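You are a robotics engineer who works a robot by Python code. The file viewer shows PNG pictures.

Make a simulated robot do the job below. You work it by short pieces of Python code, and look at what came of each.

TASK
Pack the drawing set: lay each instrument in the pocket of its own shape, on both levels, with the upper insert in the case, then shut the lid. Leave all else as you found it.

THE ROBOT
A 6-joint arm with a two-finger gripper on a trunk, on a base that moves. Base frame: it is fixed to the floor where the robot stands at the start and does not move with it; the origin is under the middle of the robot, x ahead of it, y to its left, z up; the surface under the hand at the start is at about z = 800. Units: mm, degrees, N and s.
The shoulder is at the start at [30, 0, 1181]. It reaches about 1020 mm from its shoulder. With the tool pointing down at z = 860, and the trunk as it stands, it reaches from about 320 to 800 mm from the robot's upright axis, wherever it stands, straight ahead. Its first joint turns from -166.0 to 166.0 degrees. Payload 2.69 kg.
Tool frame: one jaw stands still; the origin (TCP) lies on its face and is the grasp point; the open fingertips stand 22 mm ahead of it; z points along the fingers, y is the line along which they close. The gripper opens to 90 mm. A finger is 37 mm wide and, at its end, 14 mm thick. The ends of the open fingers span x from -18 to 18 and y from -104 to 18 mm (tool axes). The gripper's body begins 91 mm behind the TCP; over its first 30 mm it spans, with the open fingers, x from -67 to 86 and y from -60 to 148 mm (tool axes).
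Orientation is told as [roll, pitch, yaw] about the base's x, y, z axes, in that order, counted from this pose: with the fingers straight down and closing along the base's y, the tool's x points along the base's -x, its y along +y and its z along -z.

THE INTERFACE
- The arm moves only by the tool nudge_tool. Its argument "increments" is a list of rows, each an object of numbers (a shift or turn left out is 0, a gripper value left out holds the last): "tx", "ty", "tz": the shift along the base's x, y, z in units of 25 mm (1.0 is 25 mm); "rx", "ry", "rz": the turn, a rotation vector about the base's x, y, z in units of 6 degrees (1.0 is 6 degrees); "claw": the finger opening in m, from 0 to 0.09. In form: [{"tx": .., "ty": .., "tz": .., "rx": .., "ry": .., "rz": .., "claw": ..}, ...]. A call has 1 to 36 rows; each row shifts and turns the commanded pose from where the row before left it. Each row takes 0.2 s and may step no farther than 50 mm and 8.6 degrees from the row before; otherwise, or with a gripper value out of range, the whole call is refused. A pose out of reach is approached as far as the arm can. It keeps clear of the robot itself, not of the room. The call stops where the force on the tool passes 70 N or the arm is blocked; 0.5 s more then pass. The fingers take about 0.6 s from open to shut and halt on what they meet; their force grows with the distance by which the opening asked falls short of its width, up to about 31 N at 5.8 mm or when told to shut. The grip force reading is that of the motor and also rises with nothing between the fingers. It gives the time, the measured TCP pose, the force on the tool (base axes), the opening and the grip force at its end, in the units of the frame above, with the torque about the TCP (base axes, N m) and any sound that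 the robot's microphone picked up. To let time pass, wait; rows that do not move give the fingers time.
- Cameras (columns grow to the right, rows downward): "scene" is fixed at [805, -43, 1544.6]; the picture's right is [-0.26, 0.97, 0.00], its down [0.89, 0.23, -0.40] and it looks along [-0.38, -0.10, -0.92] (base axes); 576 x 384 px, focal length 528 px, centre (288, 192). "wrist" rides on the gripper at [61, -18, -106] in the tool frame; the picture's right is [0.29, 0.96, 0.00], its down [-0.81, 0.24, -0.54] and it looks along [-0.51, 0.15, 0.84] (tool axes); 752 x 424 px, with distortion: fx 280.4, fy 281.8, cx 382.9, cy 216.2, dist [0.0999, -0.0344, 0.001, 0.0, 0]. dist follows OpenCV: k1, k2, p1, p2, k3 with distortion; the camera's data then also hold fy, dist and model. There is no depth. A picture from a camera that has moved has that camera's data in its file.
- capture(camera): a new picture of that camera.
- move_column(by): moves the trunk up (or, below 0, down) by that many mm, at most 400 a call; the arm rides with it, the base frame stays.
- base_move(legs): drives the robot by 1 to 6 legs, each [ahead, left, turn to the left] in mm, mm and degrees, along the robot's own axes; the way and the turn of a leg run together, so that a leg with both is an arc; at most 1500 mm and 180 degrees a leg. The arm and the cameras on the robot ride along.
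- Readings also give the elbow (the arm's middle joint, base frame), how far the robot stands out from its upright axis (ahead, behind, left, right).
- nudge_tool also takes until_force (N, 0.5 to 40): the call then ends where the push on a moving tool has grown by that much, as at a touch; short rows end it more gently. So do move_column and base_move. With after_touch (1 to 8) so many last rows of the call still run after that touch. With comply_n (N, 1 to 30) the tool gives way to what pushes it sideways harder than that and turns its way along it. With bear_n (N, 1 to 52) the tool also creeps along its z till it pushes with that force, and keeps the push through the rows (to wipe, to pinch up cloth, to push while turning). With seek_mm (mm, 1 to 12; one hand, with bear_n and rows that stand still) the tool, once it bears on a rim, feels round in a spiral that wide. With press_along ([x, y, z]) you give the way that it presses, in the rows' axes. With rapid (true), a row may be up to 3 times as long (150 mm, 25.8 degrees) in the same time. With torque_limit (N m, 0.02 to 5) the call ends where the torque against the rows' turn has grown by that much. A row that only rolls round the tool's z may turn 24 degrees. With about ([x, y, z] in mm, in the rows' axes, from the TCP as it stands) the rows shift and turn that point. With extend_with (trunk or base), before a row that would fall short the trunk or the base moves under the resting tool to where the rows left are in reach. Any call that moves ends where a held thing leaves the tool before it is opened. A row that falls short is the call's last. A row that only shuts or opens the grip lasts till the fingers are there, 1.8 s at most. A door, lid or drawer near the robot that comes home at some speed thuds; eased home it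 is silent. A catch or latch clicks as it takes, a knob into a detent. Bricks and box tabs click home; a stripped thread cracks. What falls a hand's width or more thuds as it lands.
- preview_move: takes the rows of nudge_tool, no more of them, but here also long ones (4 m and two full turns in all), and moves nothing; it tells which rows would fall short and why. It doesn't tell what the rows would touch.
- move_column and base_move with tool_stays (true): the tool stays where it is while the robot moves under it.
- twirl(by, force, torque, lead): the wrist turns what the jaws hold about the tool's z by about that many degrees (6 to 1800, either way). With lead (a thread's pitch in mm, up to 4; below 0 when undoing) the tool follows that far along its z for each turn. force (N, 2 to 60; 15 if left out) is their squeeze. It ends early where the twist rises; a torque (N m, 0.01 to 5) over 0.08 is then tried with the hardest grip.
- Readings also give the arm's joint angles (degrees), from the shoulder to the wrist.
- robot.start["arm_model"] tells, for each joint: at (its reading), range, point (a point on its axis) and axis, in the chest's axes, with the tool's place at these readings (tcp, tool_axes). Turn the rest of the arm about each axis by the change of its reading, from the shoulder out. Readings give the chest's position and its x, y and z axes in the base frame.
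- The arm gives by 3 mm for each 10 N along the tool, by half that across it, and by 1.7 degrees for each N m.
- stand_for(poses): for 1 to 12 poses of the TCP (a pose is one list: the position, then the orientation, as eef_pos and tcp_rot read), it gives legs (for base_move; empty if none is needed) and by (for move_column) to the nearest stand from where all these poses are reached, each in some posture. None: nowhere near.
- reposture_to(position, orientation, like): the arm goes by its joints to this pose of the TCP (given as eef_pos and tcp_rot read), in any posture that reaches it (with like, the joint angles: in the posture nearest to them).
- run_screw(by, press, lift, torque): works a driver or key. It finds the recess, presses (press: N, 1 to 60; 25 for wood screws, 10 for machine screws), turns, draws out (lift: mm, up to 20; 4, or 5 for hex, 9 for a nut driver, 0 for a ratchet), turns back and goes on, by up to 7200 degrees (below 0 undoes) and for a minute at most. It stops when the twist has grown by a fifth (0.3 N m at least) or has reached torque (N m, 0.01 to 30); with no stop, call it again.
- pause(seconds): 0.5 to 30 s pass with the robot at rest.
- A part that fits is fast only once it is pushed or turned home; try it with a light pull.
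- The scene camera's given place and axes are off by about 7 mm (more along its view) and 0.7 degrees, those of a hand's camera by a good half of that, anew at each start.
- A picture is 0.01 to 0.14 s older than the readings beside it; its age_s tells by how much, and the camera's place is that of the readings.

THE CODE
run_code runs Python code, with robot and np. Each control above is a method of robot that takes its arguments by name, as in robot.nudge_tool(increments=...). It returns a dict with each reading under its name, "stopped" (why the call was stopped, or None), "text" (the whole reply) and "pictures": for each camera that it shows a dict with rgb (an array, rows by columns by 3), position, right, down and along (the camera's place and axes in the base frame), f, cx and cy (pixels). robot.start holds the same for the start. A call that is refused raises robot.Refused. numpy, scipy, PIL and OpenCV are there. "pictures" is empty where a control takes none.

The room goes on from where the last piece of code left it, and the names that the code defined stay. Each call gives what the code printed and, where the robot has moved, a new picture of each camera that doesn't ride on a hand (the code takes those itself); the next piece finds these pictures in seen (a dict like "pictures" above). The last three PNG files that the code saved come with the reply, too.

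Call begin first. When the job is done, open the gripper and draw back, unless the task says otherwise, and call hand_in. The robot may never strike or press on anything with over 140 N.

Request:
begin()

```text
The code runs in /workdir/runs/start0.
t: 0.0
eef_pos: [442.3, -298.0, 973.8]
tcp_rot: [0.2, 0.1, 0.1]
ft_force: [0.1, -0.6, 0.0]
torque: [0.0, 0.02, 0.0]
finger_gap: 90.0
grasp_force: 0.0
joint angles: [35.9, 33.7, 0.0, 111.3, 0.0, 34.9, -36.0]
elbow: [238.1, -148.2, 1496.4]
trunk travel left (down, up): [-250.0, 290.0]
robot x, y, heading: [2.2, 1.1, 0.1]
stands out: [523.0, 270.0, 270.0, 405.0]
chest position: [4.3, -1.8, 1181.5]
chest axes: [[1.0, 0.0, -0.0026], [0.0, 1.0, 0.0016], [0.0026, -0.0016, 1.0]]
at 0 s; pictures: scene
```

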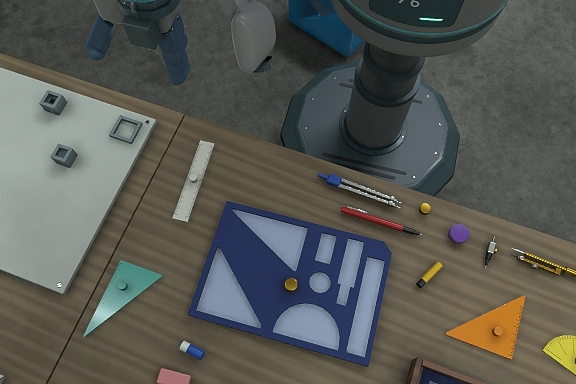

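```python
from PIL import Image
import cv2
print({k:(v if k!='pictures' else None) for k,v in robot.start.items()})
r=robot.capture(camera='wrist')
print(r.keys(), r['text'])
p=r['pictures']['wrist']
print({k:v for k,v in p.items() if k!='rgb'})
Image.fromarray(p['rgb']).resize((1504,848),Image.LANCZOS).save('w.png')
s=robot.start['pictures']['scene']
print({k:v for k,v in s.items() if k!='rgb'})
Image.fromarray(s['rgb']).resize((1728,1152),Image.LANCZOS).save('s.png')
```

```text
{'stopped': None, 'text': 't: 0.0\neef_pos: [442.3, -298.0, 973.8]\ntcp_rot: [0.2, 0.1, 0.1]\nft_force: [0.1, -0.6, 0.0]\ntorque: [0.0, 0.02, 0.0]\nfinger_gap: 90.0\ngrasp_force: 0.0\njoint angles: [35.9, 33.7, 0.0, 111.3, 0.0, 34.9, -36.0]\nelbow: [238.1, -148.2, 1496.4]\ntrunk travel left (down, up): [-250.0, 290.0]\nrobot x, y, heading: [2.2, 1.1, 0.1]\nstands out: [523.0, 270.0, 270.0, 405.0]\nchest position: [4.3, -1.8, 1181.5]\nchest axes: [[1.0, 0.0, -0.0026], [0.0, 1.0, 0.0016], [0.0026, -0.0016, 1.0]]', 't': 0.0, 'eef_pos': [442.3, -298.0, 973.8], 'tcp_rot': [0.2, 0.1, 0.1], 'ft_force': [0.1, -0.6, 0.0], 'torque': [0.0, 0.02, 0.0], 'finger_gap': 90.0, 'grasp_force': 0.0, 'joint angles': [35.9, 33.7, 0.0, 111.3, 0.0, 34.9, -36.0], 'elbow': [238.1, -148.2, 1496.4], 'trunk travel left (down, up)': [-250.0, 290.0], 'robot x, y, heading': [2.2, 1.1, 0.1], 'stands out': [523.0, 270.0, 270.0, 405.0], 'chest position': [4.3, -1.8, 1181.5], 'chest axes': [[1.0, 0.0, -0.0026], [0.0, 1.0, 0.0016], [0.0026, -0.0016, 1.0]], 'pictures': None, 'arm_model': {'at': [35.95, 33.72, 0.0, 111.32, 0.04, 34.87, -35.98], 'range': [[-164.0, 164.0], [-84.0, 118.0], [0.0, 0.0], [2.0, 147.0], [-164.0, 164.0], [-115.0, 115.0], [-172.0, 172.0]], 'point': [[27.4, 1.6, -172.4], [26.9, 1.9, 0.7], [81.3, -37.6, 102.2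], [235.0, -149.1, 316.9], [317.0, -208.5, 241.7], [435.7, -294.5, 33.5], [436.0, -294.7, -36.5]], 'axis': [[0.0026, -0.0016, -1.0], [0.587, 0.8096, 0.0002], [0.0, 0.0, 0.0], [0.587, 0.8096, 0.0002], [0.466, -0.3377, -0.8178], [0.5875, 0.8092, 0.0006], [0.0041, -0.0022, -1.0]], 'slides': [False, False, False, False, False, False, False], 'tcp': [436.6, -295.0, -204.5], 'tool_axes': [[-1.0, 0.0, -0.0041], [0.0, 1.0, -0.0022], [0.0041, -0.0022, -1.0]]}}
dict_keys(['stopped', 'text', 'taken', 'pictures']) taken
{'position': array([ 379.9, -317. , 1077.9]), 'right': array([-2.883e-01,  9.575e-01, -6.000e-04]), 'down': array([0.8085, 0.2438, 0.5357]), 'along': array([ 0.513 ,  0.1539, -0.8445]), 'f': 280.4, 'cx': 382.9, 'cy': 216.2, 'fy': 281.8, 'dist': array([ 0.0999, -0.0344,  0.001 ,  0.    ,  0.    ]), 'model': 'radial', 'age_s': 0.032}
{'position': array([ 805. ,  -43. , 1544.6]), 'right': array([-0.2559,  0.9667,  0.    ]), 'down': array([ 0.888 ,  0.235 , -0.3952]), 'along': array([-0.3821, -0.1011, -0.9186]), 'f': 527.5, 'cx': 288.0, 'cy': 192.0, 'age_s': 0.056}
at 0 s; pictures: w.png, s.png
```

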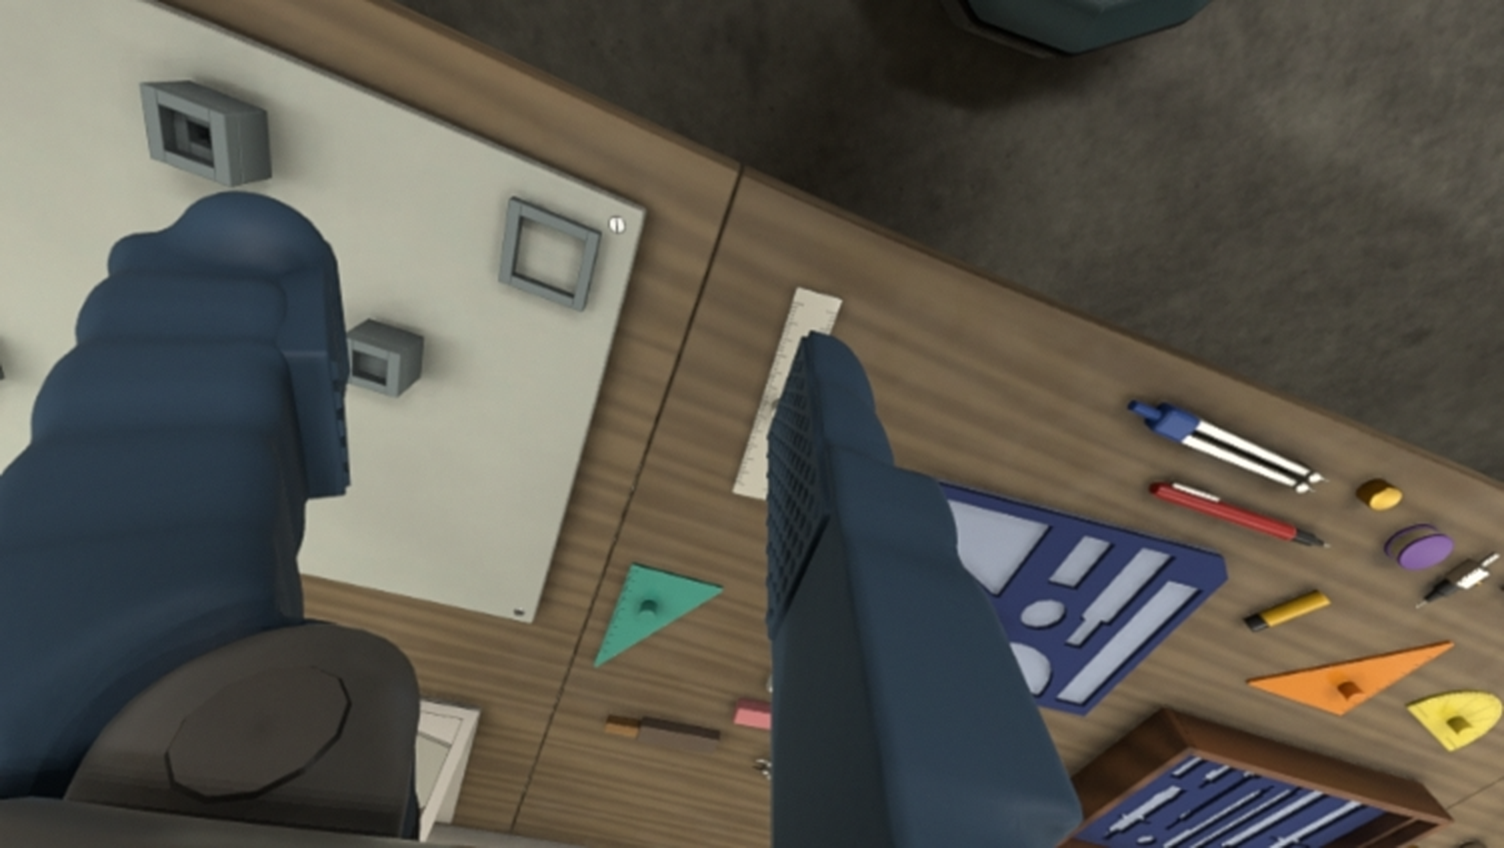

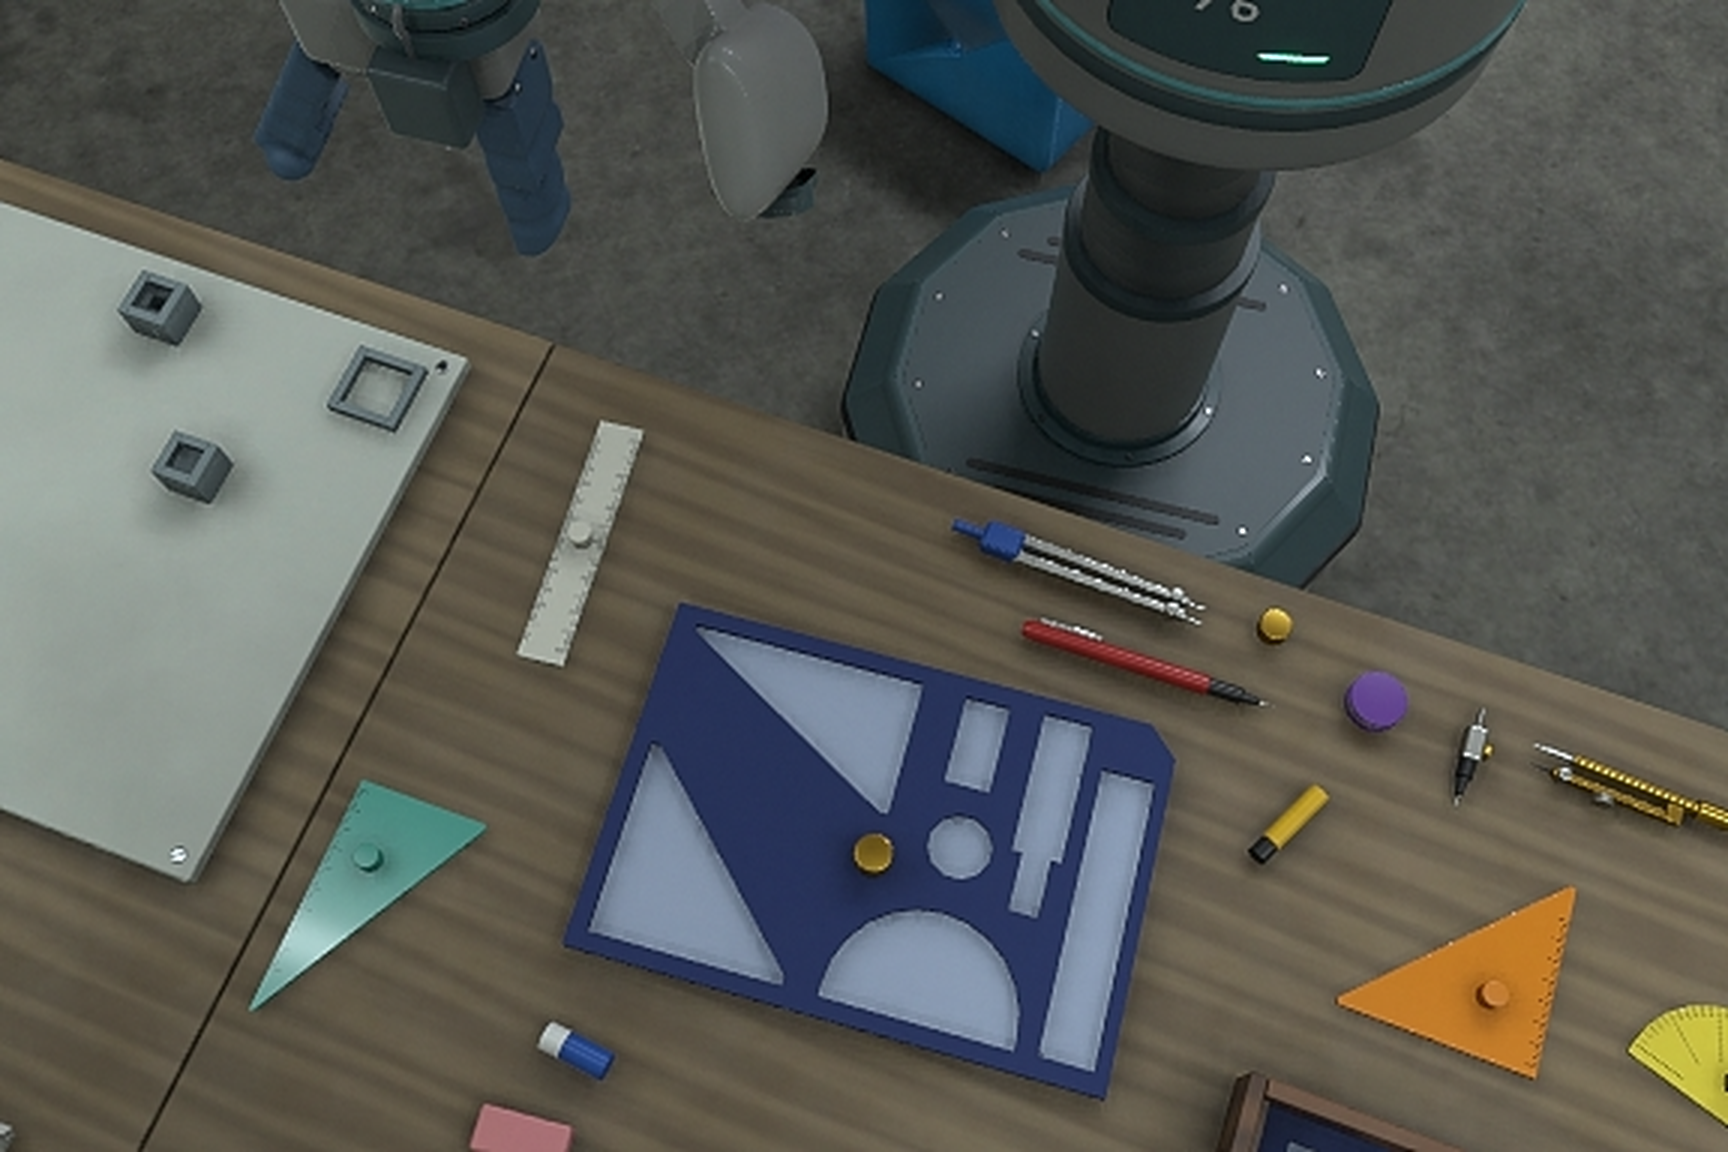

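```python
from scipy.spatial.transform import Rotation as Rot
import math, time
R0=np.diag([-1.,1,-1])
def rpy2R(rpy): return Rot.from_euler('xyz',rpy,degrees=True).as_matrix()@R0
def R2rpy(R): return Rot.from_matrix(R@R0.T).as_euler('xyz',degrees=True)
S={'last':robot.start,'cmdp':np.array(robot.start['eef_pos'],float),'cmdR':rpy2R(robot.start['tcp_rot']),'claw':0.09}
def brief(r):
    print('t',r.get('t'),'pos',r.get('eef_pos'),'rot',r.get('tcp_rot'),'F',r.get('ft_force'),'T',r.get('torque'),'gap',r.get('finger_gap'),'gf',r.get('grasp_force'),'stop',r.get('stopped'))
    for l in r['text'].split('\n'):
        if not any(l.startswith(k) for k in ['t:','eef_pos','tcp_rot','ft_force','torque:','finger_gap','grasp_force','joint angles','elbow','trunk travel','robot x','stands out','chest']):
            print('   >',l)
def pose():
    r=S['last']; return np.array(r['eef_pos'],float), rpy2R(r['tcp_rot'])
def mkrows(p0,Ra,p1,Rb,step=30,astep=6,claw=None):
    d=np.array(p1,float)-p0
    rv=Rot.from_matrix(Rb@Ra.T).as_rotvec(degrees=True)
    n=max(1,int(math.ceil(max(np.linalg.norm(d)/step,np.linalg.norm(rv)/astep))))
    row=dict(tx=d[0]/n/25,ty=d[1]/n/25,tz=d[2]/n/25,rx=rv[0]/n/6,ry=rv[1]/n/6,rz=rv[2]/n/6)
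    row={k:float(v) for k,v in row.items()}
    if claw is not None: row['claw']=claw
    return [dict(row) for _ in range(n)]
def nudge(rows,verbose=True,**kw):
    r=robot.nudge_tool(increments=rows,**kw)
    S['last']=r
    if verbose: brief(r)
    return r
r=nudge([{'tz':1.0}]*4)
print(r['text'])
r=nudge([{'tz':1.0}]*1)
```

```text
t 2.0 pos [439.8, -299.4, 1071.9] rot [0.2, 0.1, 0.1] F [1.0, -0.2, -0.2] T [-0.02, -0.05, -0.04] gap 90.0 gf 0.0 stop None
   > joints allow a turn about the tool's z of: [200.0, -130.0]
t: 2.0
eef_pos: [439.8, -299.4, 1071.9]
tcp_rot: [0.2, 0.1, 0.1]
ft_force: [1.0, -0.2, -0.2]
torque: [-0.02, -0.05, -0.04]
finger_gap: 90.0
grasp_force: 0.0
joint angles: [36.1, 24.1, 0.0, 108.3, 0.0, 47.6, -36.1]
elbow: [194.1, -118.6, 1537.5]
joints allow a turn about the tool's z of: [200.0, -130.0]
trunk travel left (down, up): [-250.0, 290.0]
robot x, y, heading: [2.2, 1.1, 0.1]
stands out: [522.0, 270.0, 270.0, 406.0]
chest position: [3.9, -1.6, 1181.5]
chest axes: [[1.0, 0.0, -0.0023], [0.0, 1.0, 0.0014], [0.0023, -0.0014, 1.0]]
t 2.6 pos [439.3, -298.8, 1097.8] rot [0.2, 0.1, 0.1] F [0.1, -0.8, 0.2] T [0.0, 0.01, -0.02] gap 90.0 gf 0.1 stop None
   > joints allow a turn about the tool's z of: [200.0, -130.0]
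at 3 s; pictures: scene
```

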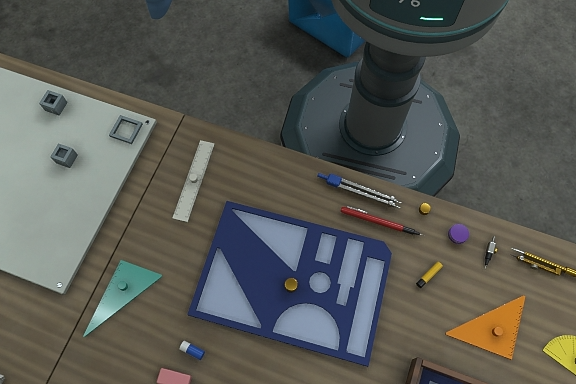

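```python
def goto(p,rpy=None,R=None,step=30,astep=6,claw=None,verbose=True,**kw):
    p0,Ra=pose()
    Rb=R if R is not None else (rpy2R(rpy) if rpy is not None else Ra)
    rows=mkrows(p0,Ra,p,Rb,step,astep,claw)
    r=None
    while rows:
        r=nudge(rows[:36],verbose=verbose,**kw); rows=rows[36:]
        if r['stopped']: break
    return r
PICS={}
def snap(name,save=True,scale=2):
    r=robot.capture(camera='wrist'); p=r['pictures']['wrist']
    p['tcp']=pose()
    PICS[name]=p
    if save: Image.fromarray(p['rgb']).resize((752*scale,424*scale),Image.LANCZOS).save(name+'.png')
    return p
goto([440,-50,1098],[0,0,0]); snap('a1')
goto([440,200,1098],[0,0,0]); snap('a2')
```

```text
t 5.5 pos [441.7, -48.5, 1097.9] rot [0.2, 0.1, 0.1] F [0.1, -0.1, 0.3] T [0.01, -0.01, 0.0] gap 90.0 gf 0.0 stop None
   > joints allow a turn about the tool's z of: [180.0, -160.0]
t 8.5 pos [439.0, 198.9, 1099.0] rot [-0.4, 0.0, -0.1] F [0.4, -0.5, 0.5] T [0.01, -0.01, 0.02] gap 90.0 gf 0.0 stop None
   > joints allow a turn about the tool's z of: [140.0, -200.0]
at 8 s; pictures: scene, a1.png, a2.png
```

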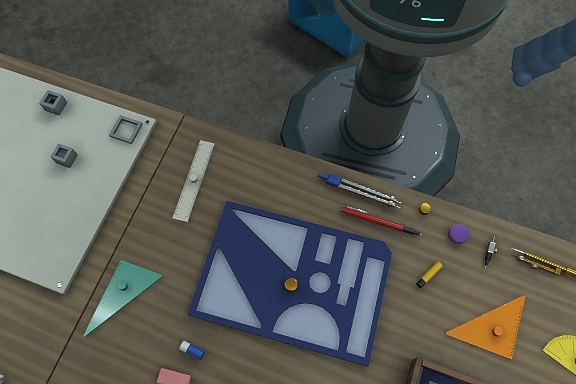

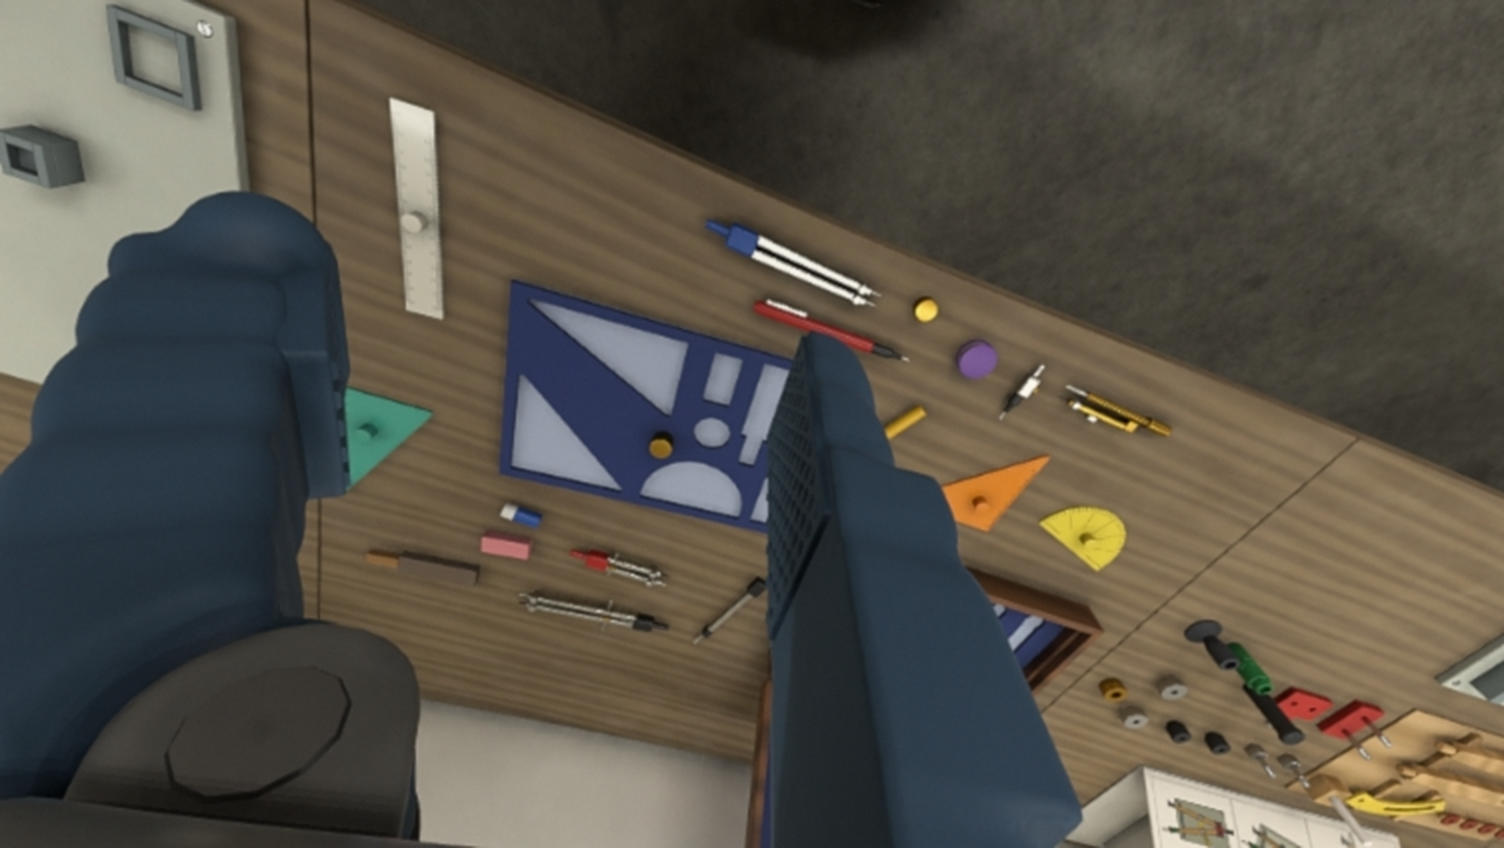

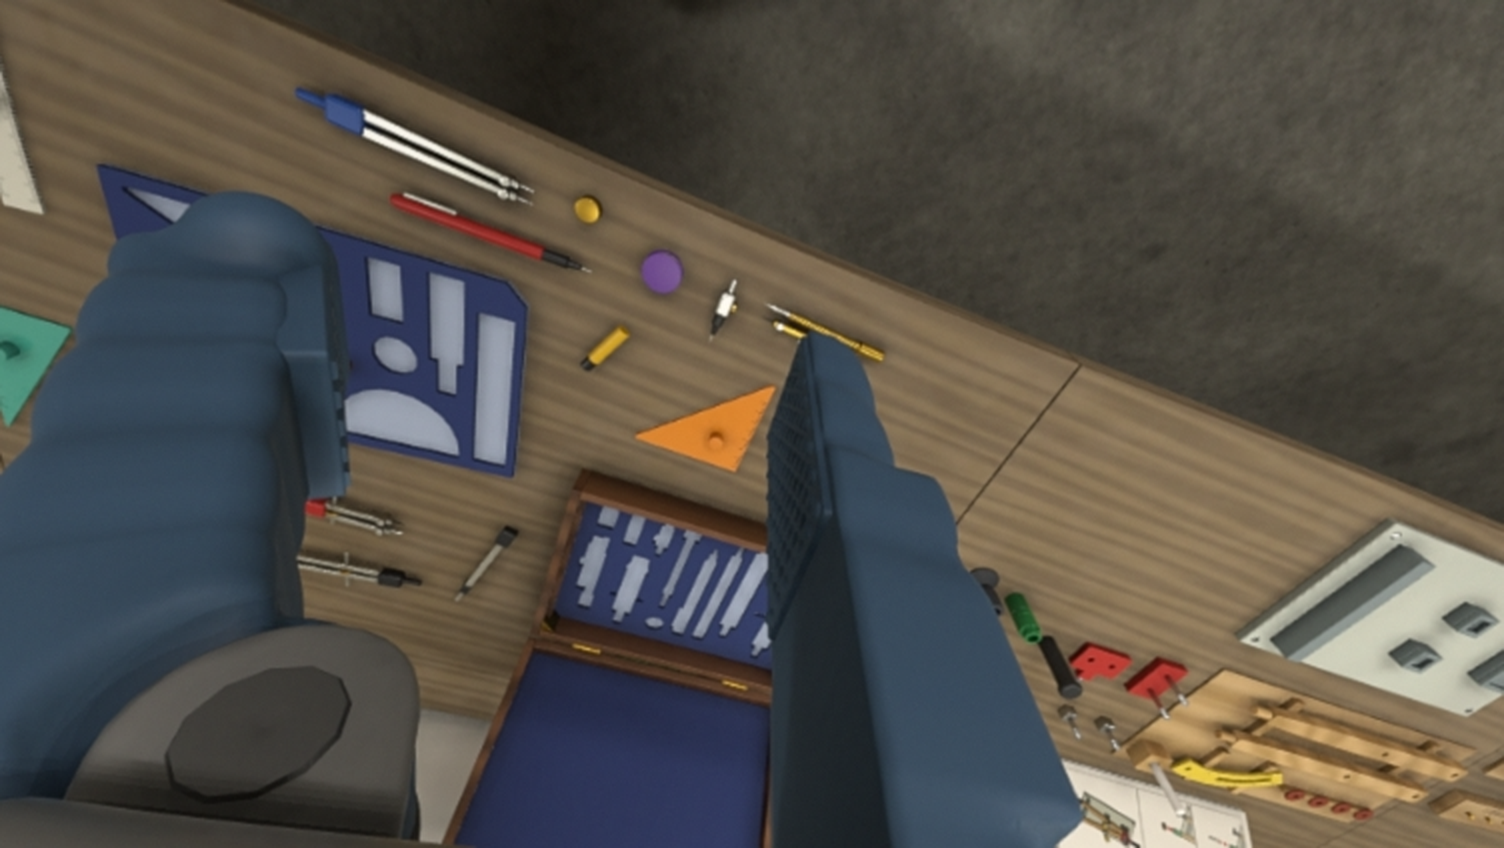

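```python
def project(p,X):
    X=np.asarray(X,float); d=X-np.array(p['position'])
    x=d@np.array(p['right']); y=d@np.array(p['down']); z=d@np.array(p['along'])
    z=np.where(z>1e-3,z,np.nan)
    a=x/z; b=y/z
    if 'dist' in p:
        k1,k2,p1,p2,k3=p['dist']; r2=a*a+b*b
        r2=np.where(r2<2.6,r2,np.nan)
        f=1+k1*r2+k2*r2**2+k3*r2**3
        a,b=a*f+2*p1*a*b+p2*(r2+2*a*a), b*f+p1*(r2+2*b*b)+2*p2*a*b
    return np.stack([p['cx']+p['f']*a,p['cy']+p.get('fy',p['f'])*b],-1)
def ray(p,uv):
    uv=np.asarray(uv,float).reshape(-1,2)
    K=np.array([[p['f'],0,p['cx']],[0,p.get('fy',p['f']),p['cy']],[0,0,1]])
    if 'dist' in p:
        n=cv2.undistortPointsIter(uv.reshape(-1,1,2),K,np.array(p['dist'],float),None,None,(3,50,1e-9)).reshape(-1,2)
    else: n=(uv-K[:2,2])/[K[0,0],K[1,1]]
    d=n[:,:1]*np.array(p['right'])+n[:,1:]*np.array(p['down'])+np.array(p['along'])
    return d/np.linalg.norm(d,axis=1,keepdims=True)
def backp(p,uv,z):
    d=ray(p,uv); o=np.array(p['position']); t=(z-o[2])/d[:,2]
    return o+d*t[:,None]
def ortho(p,x0,x1,y0,y1,z,s=3,grid=None,name=None,interp=cv2.INTER_CUBIC):
    # picture: right=+y, down=+x
    xs=x0+(np.arange(int((x1-x0)*s))+.5)/s; ys=y0+(np.arange(int((y1-y0)*s))+.5)/s
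    X,Y=np.meshgrid(xs,ys,indexing='ij')
    uv=np.nan_to_num(project(p,np.stack([X,Y,np.full_like(X,z)],-1)),nan=-100).astype(np.float32)
    im=cv2.remap(np.ascontiguousarray(p['rgb']),uv[...,0],uv[...,1],interp)
    if grid:
        im=addgrid(im,x0,x1,y0,y1,s,grid)
    if name: Image.fromarray(im).save(name+'.png')
    return im
def addgrid(im,x0,x1,y0,y1,s,grid):
    o=im.copy()
    for x in np.arange(math.ceil(x0/grid)*grid,x1,grid):
        v=int((x-x0)*s); cv2.line(o,(0,v),(o.shape[1],v),(255,255,255),1)
    for y in np.arange(math.ceil(y0/grid)*grid,y1,grid):
        u=int((y-y0)*s); cv2.line(o,(u,0),(u,o.shape[0]),(255,255,255),1)
    im=cv2.addWeighted(im,0.8,o,0.2,0)
    for x in np.arange(math.ceil(x0/grid)*grid,x1,grid):
        cv2.putText(im,'%d'%x,(2,int((x-x0)*s)+4),0,0.42,(255,255,0),1,cv2.LINE_AA)
    for y in np.arange(math.ceil(y0/grid)*grid,y1,grid):
        cv2.putText(im,'%d'%y,(int((y-y0)*s)-12,12),0,0.42,(255,255,0),1,cv2.LINE_AA)
    return im
ortho(robot.start['pictures']['scene'],300,760,-480,420,800,s=2,grid=50,name='so')
r=goto([600,200,1098],[0,20,0]); snap('a3')
print(r['joint angles'])
ortho(PICS['a3'],350,950,-150,550,800,s=2,grid=50,name='o3');
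```

```text
t 10.1 pos [601.3, 200.9, 1098.7] rot [0.2, 20.0, 0.2] F [0.5, 0.6, 0.4] T [0.02, 0.0, -0.01] gap 90.0 gf 0.1 stop None
   > joints allow a turn about the tool's z of: [150.0, -180.0]
[-17.2, 45.6, 0.0, 67.6, 6.0, 85.7, 15.6]
at 10 s; pictures: scene, so.png, a3.png, o3.png
```

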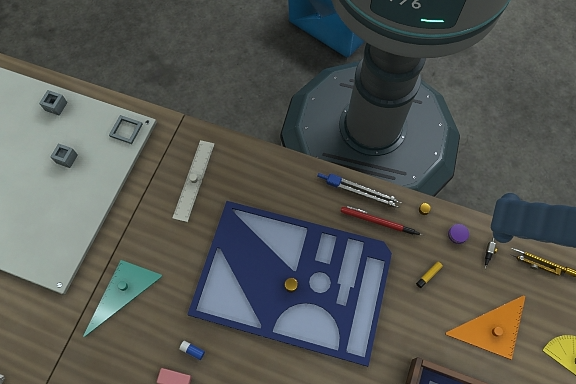

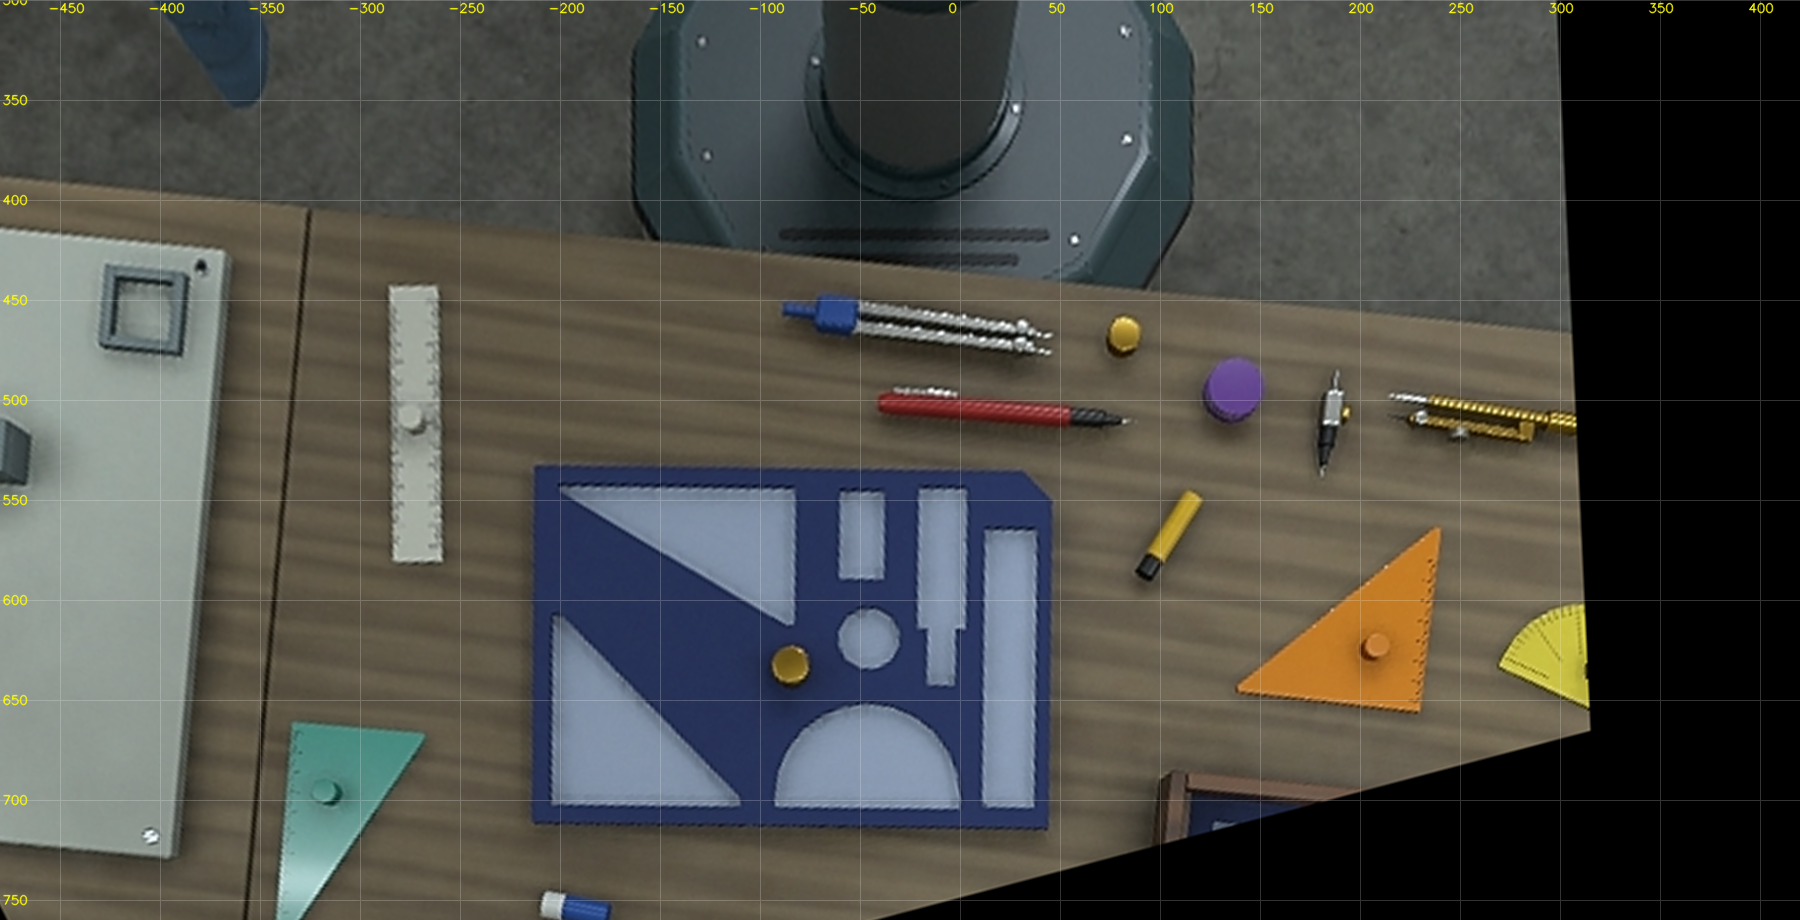

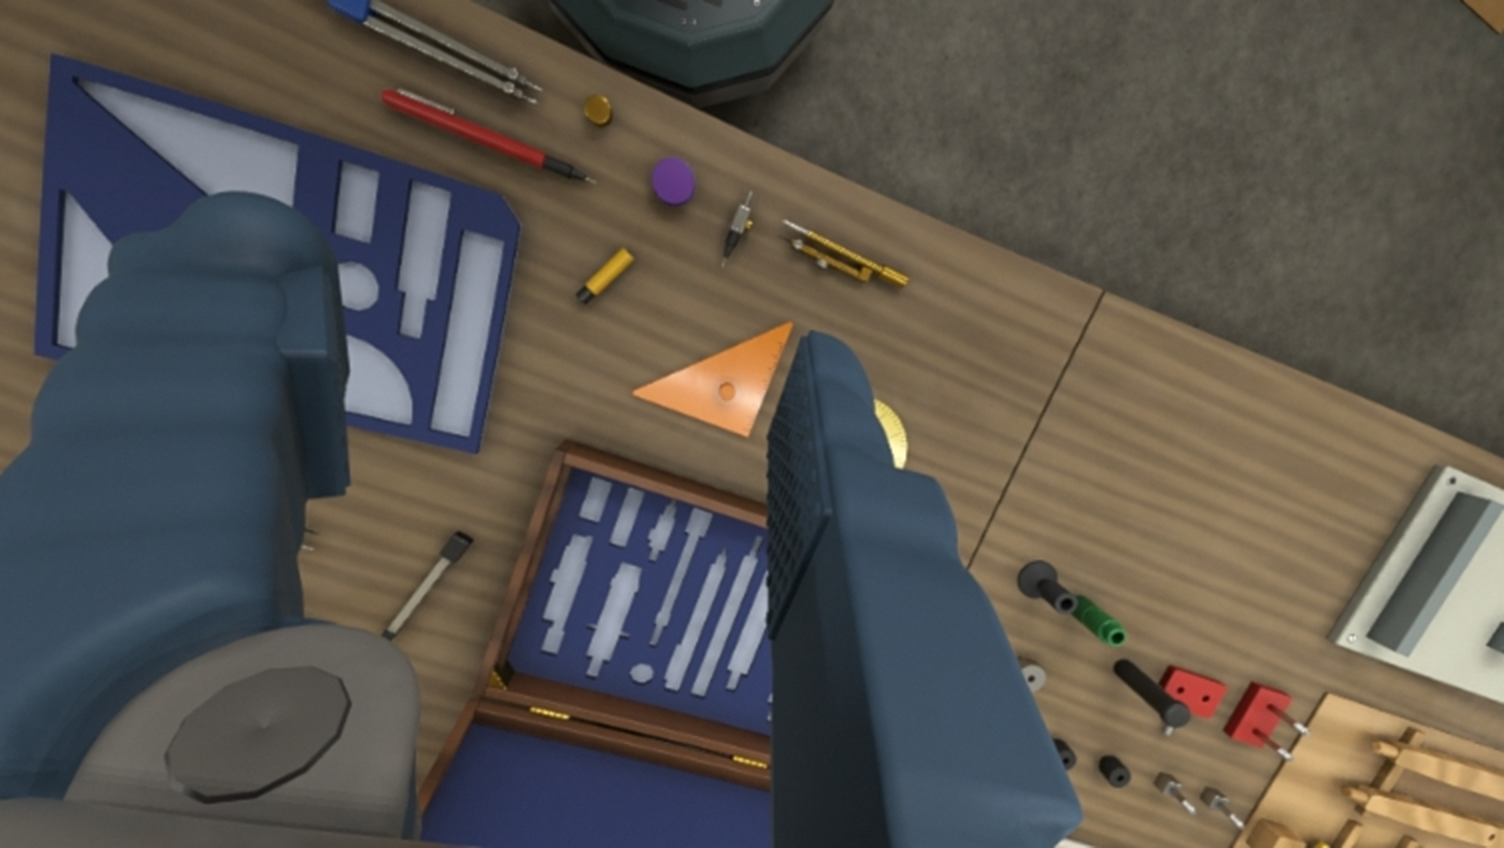

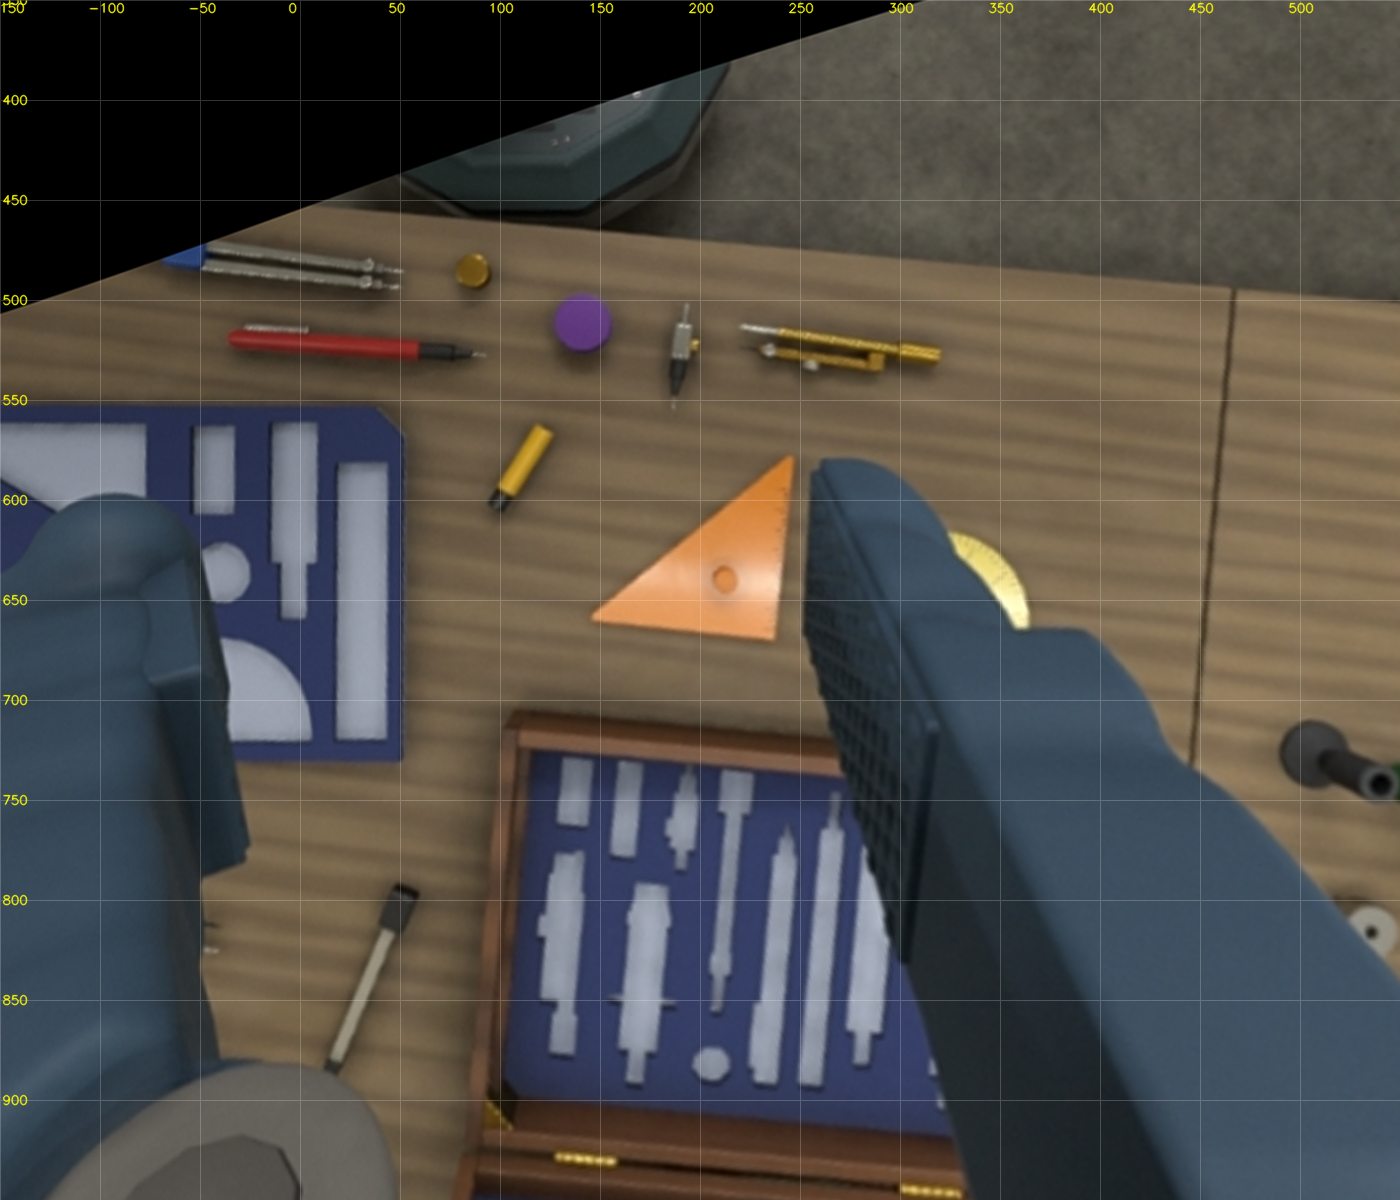

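```python
goto([480,50,1098],[0,0,0])
print(robot.stand_for(poses=[[880,340,830,0,0,0],[485,85,825,0,0,0],[850,-250,825,0,0,0],[520,-270,825,0,0,0]]))
r=robot.base_move(legs=[[140,110,0]]); S['last']=r; print(r['text'])
snap('a4')
ortho(PICS['a4'],400,1000,-350,550,800,s=2,grid=50,name='o4');
```

```text
t 12.3 pos [480.3, 48.6, 1096.6] rot [0.0, 0.0, -0.1] F [-0.2, 0.5, -0.9] T [0.0, 0.02, 0.01] gap 90.0 gf 0.1 stop None
   > joints allow a turn about the tool's z of: [160.0, -180.0]
{'stopped': None, 'text': 'legs: [[225.0, 0.0, 0.0]]\nby: 100.0', 'legs': [[225.0, 0.0, 0.0]], 'by': 100.0, 'pictures': {}}
t: 14.2
eef_pos: [618.7, 158.7, 1096.7]
tcp_rot: [0.0, 0.1, -0.2]
ft_force: [0.0, 0.1, -0.5]
torque: [-0.01, -0.01, 0.04]
finger_gap: 90.0
grasp_force: 0.1
joint angles: [-6.3, 15.6, 0.0, 117.2, 0.0, 47.1, 6.4]
elbow: [314.6, 124.8, 1558.7]
trunk travel left (down, up): [-250.0, 290.0]
robot x, y, heading: [137.7, 110.6, 0.1]
stands out: [561.0, 270.0, 270.0, 270.0]
chest position: [143.2, 110.9, 1180.7]
chest axes: [[1.0, -0.0014, -0.0028], [0.0014, 1.0, -0.0004], [0.0028, 0.0004, 1.0]]
at 14 s; pictures: scene, a4.png, o4.png
```

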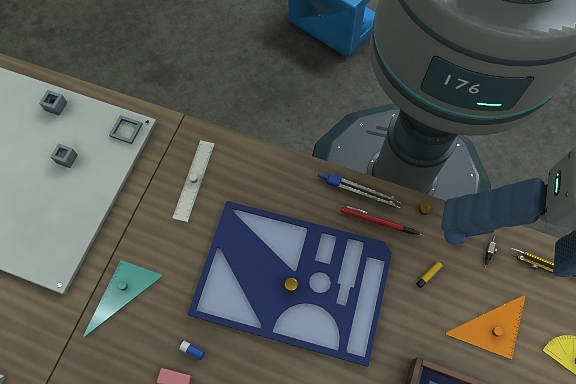

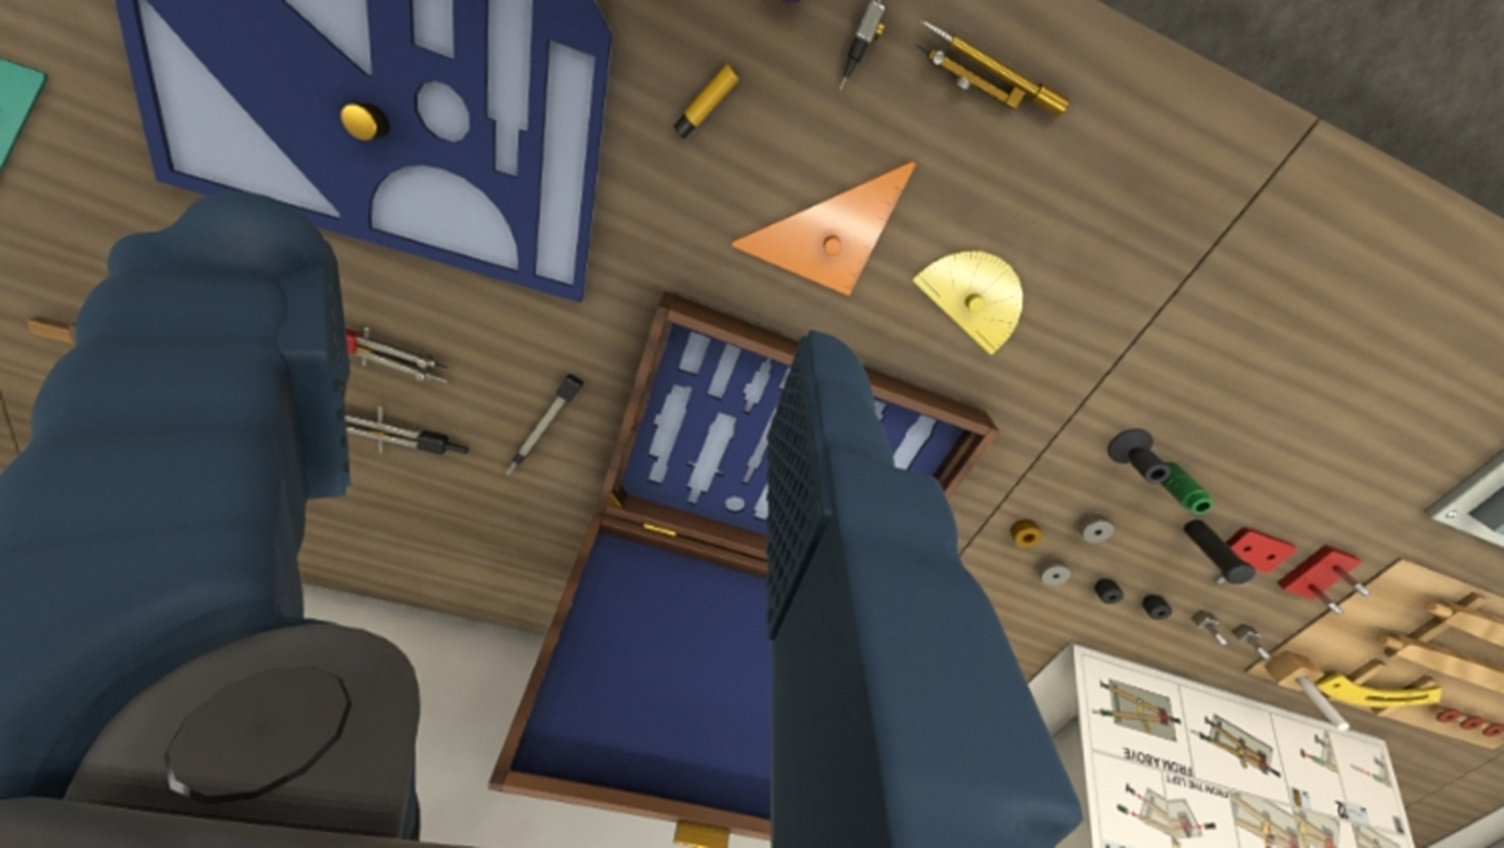

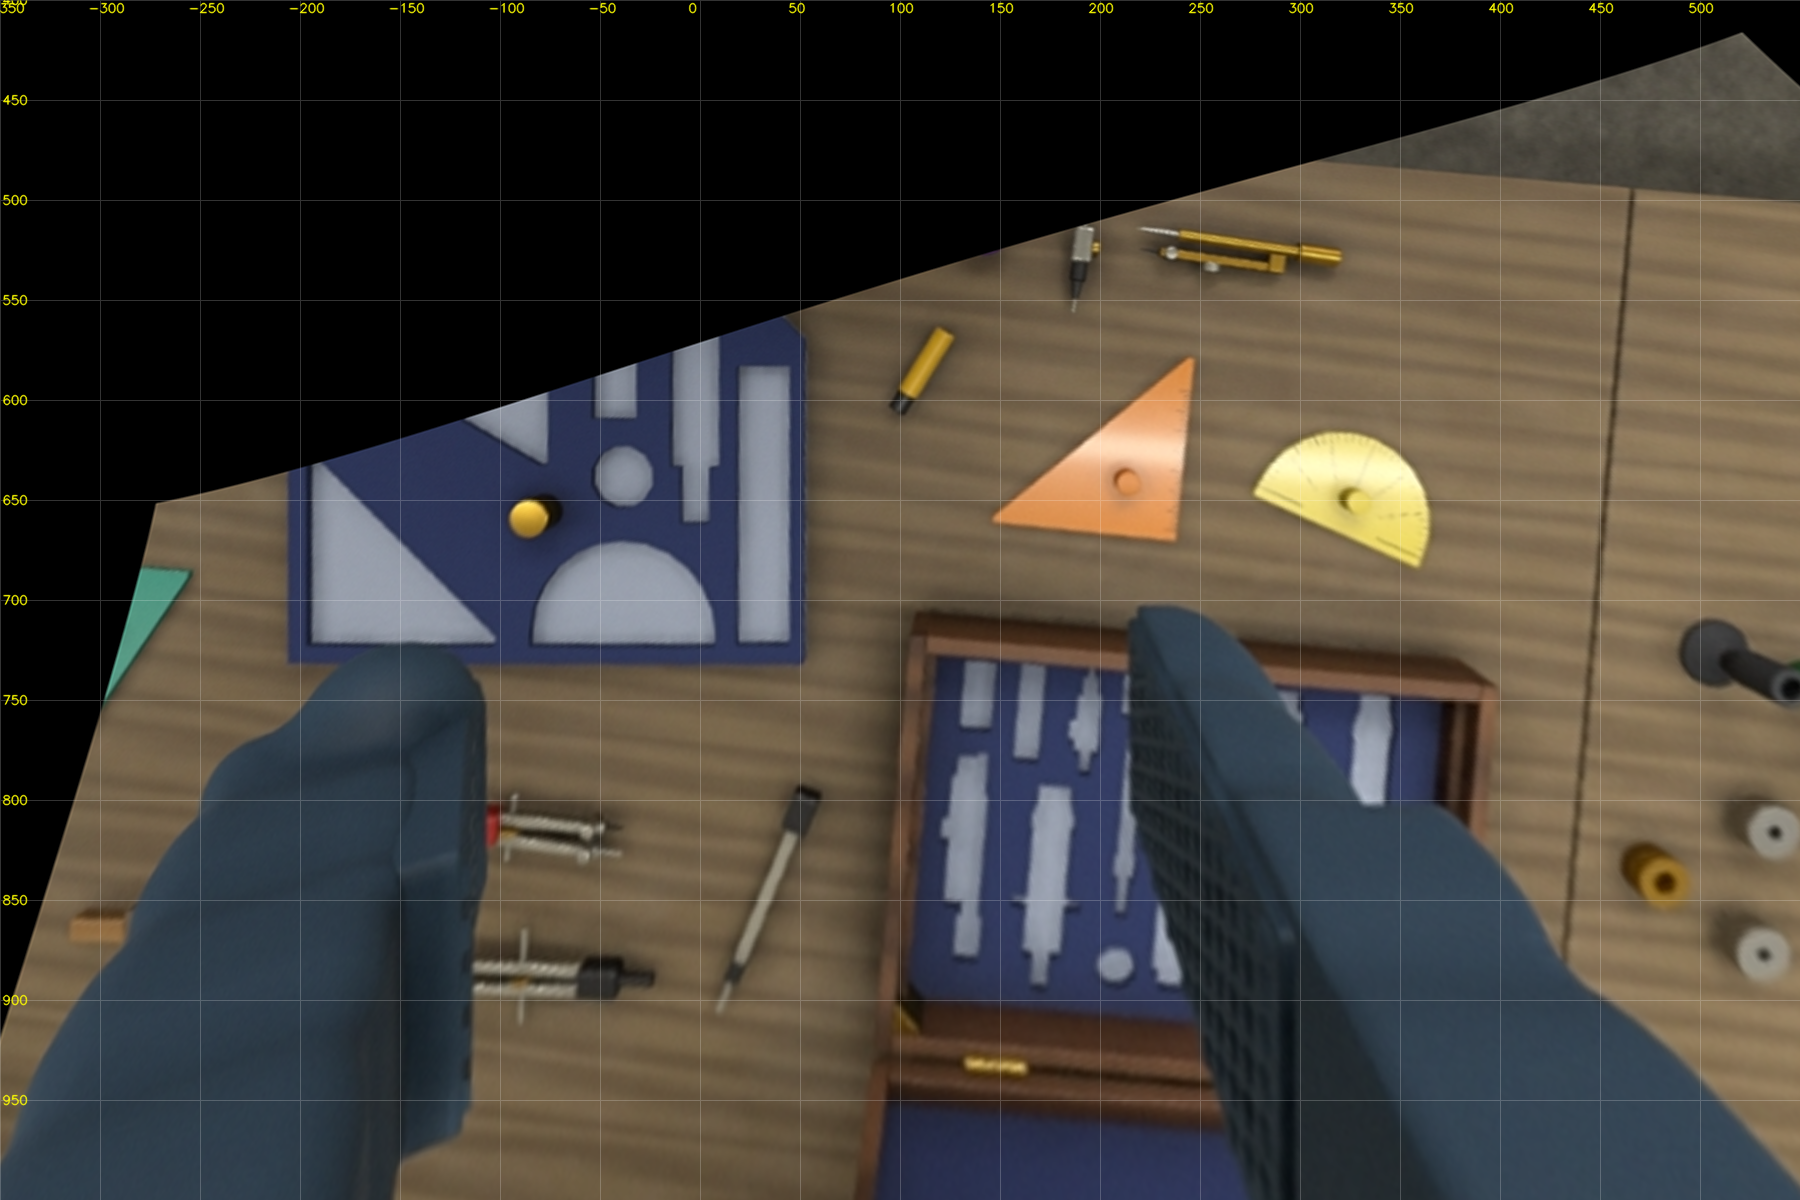

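```python
for z in [950,980,1010,1040]:
    print(z,backp(PICS['a4'],[[493/2,787/2],[700/2,835/2]],z).round(0))
goto([760,290,1090],[0,20,0]); snap('a5')
ortho(PICS['a5'],680,960,50,420,806,s=4,grid=20,name='o5');
```

```text
950 [[1102.   70.  950.]
 [1137.  252.  950.]]
980 [[1037.   79.  980.]
 [1068.  239.  980.]]
1010 [[ 972.   87. 1010.]
 [ 999.  226. 1010.]]
1040 [[ 907.   96. 1040.]
 [ 930.  212. 1040.]]
t 16.6 pos [761.7, 290.0, 1088.3] rot [-0.3, 19.8, 0.0] F [-0.4, -0.1, 0.0] T [0.04, 0.01, -0.02] gap 90.0 gf 0.1 stop None
   > joints allow a turn about the tool's z of: [150.0, -180.0]
at 17 s; pictures: scene, a5.png, o5.png
```

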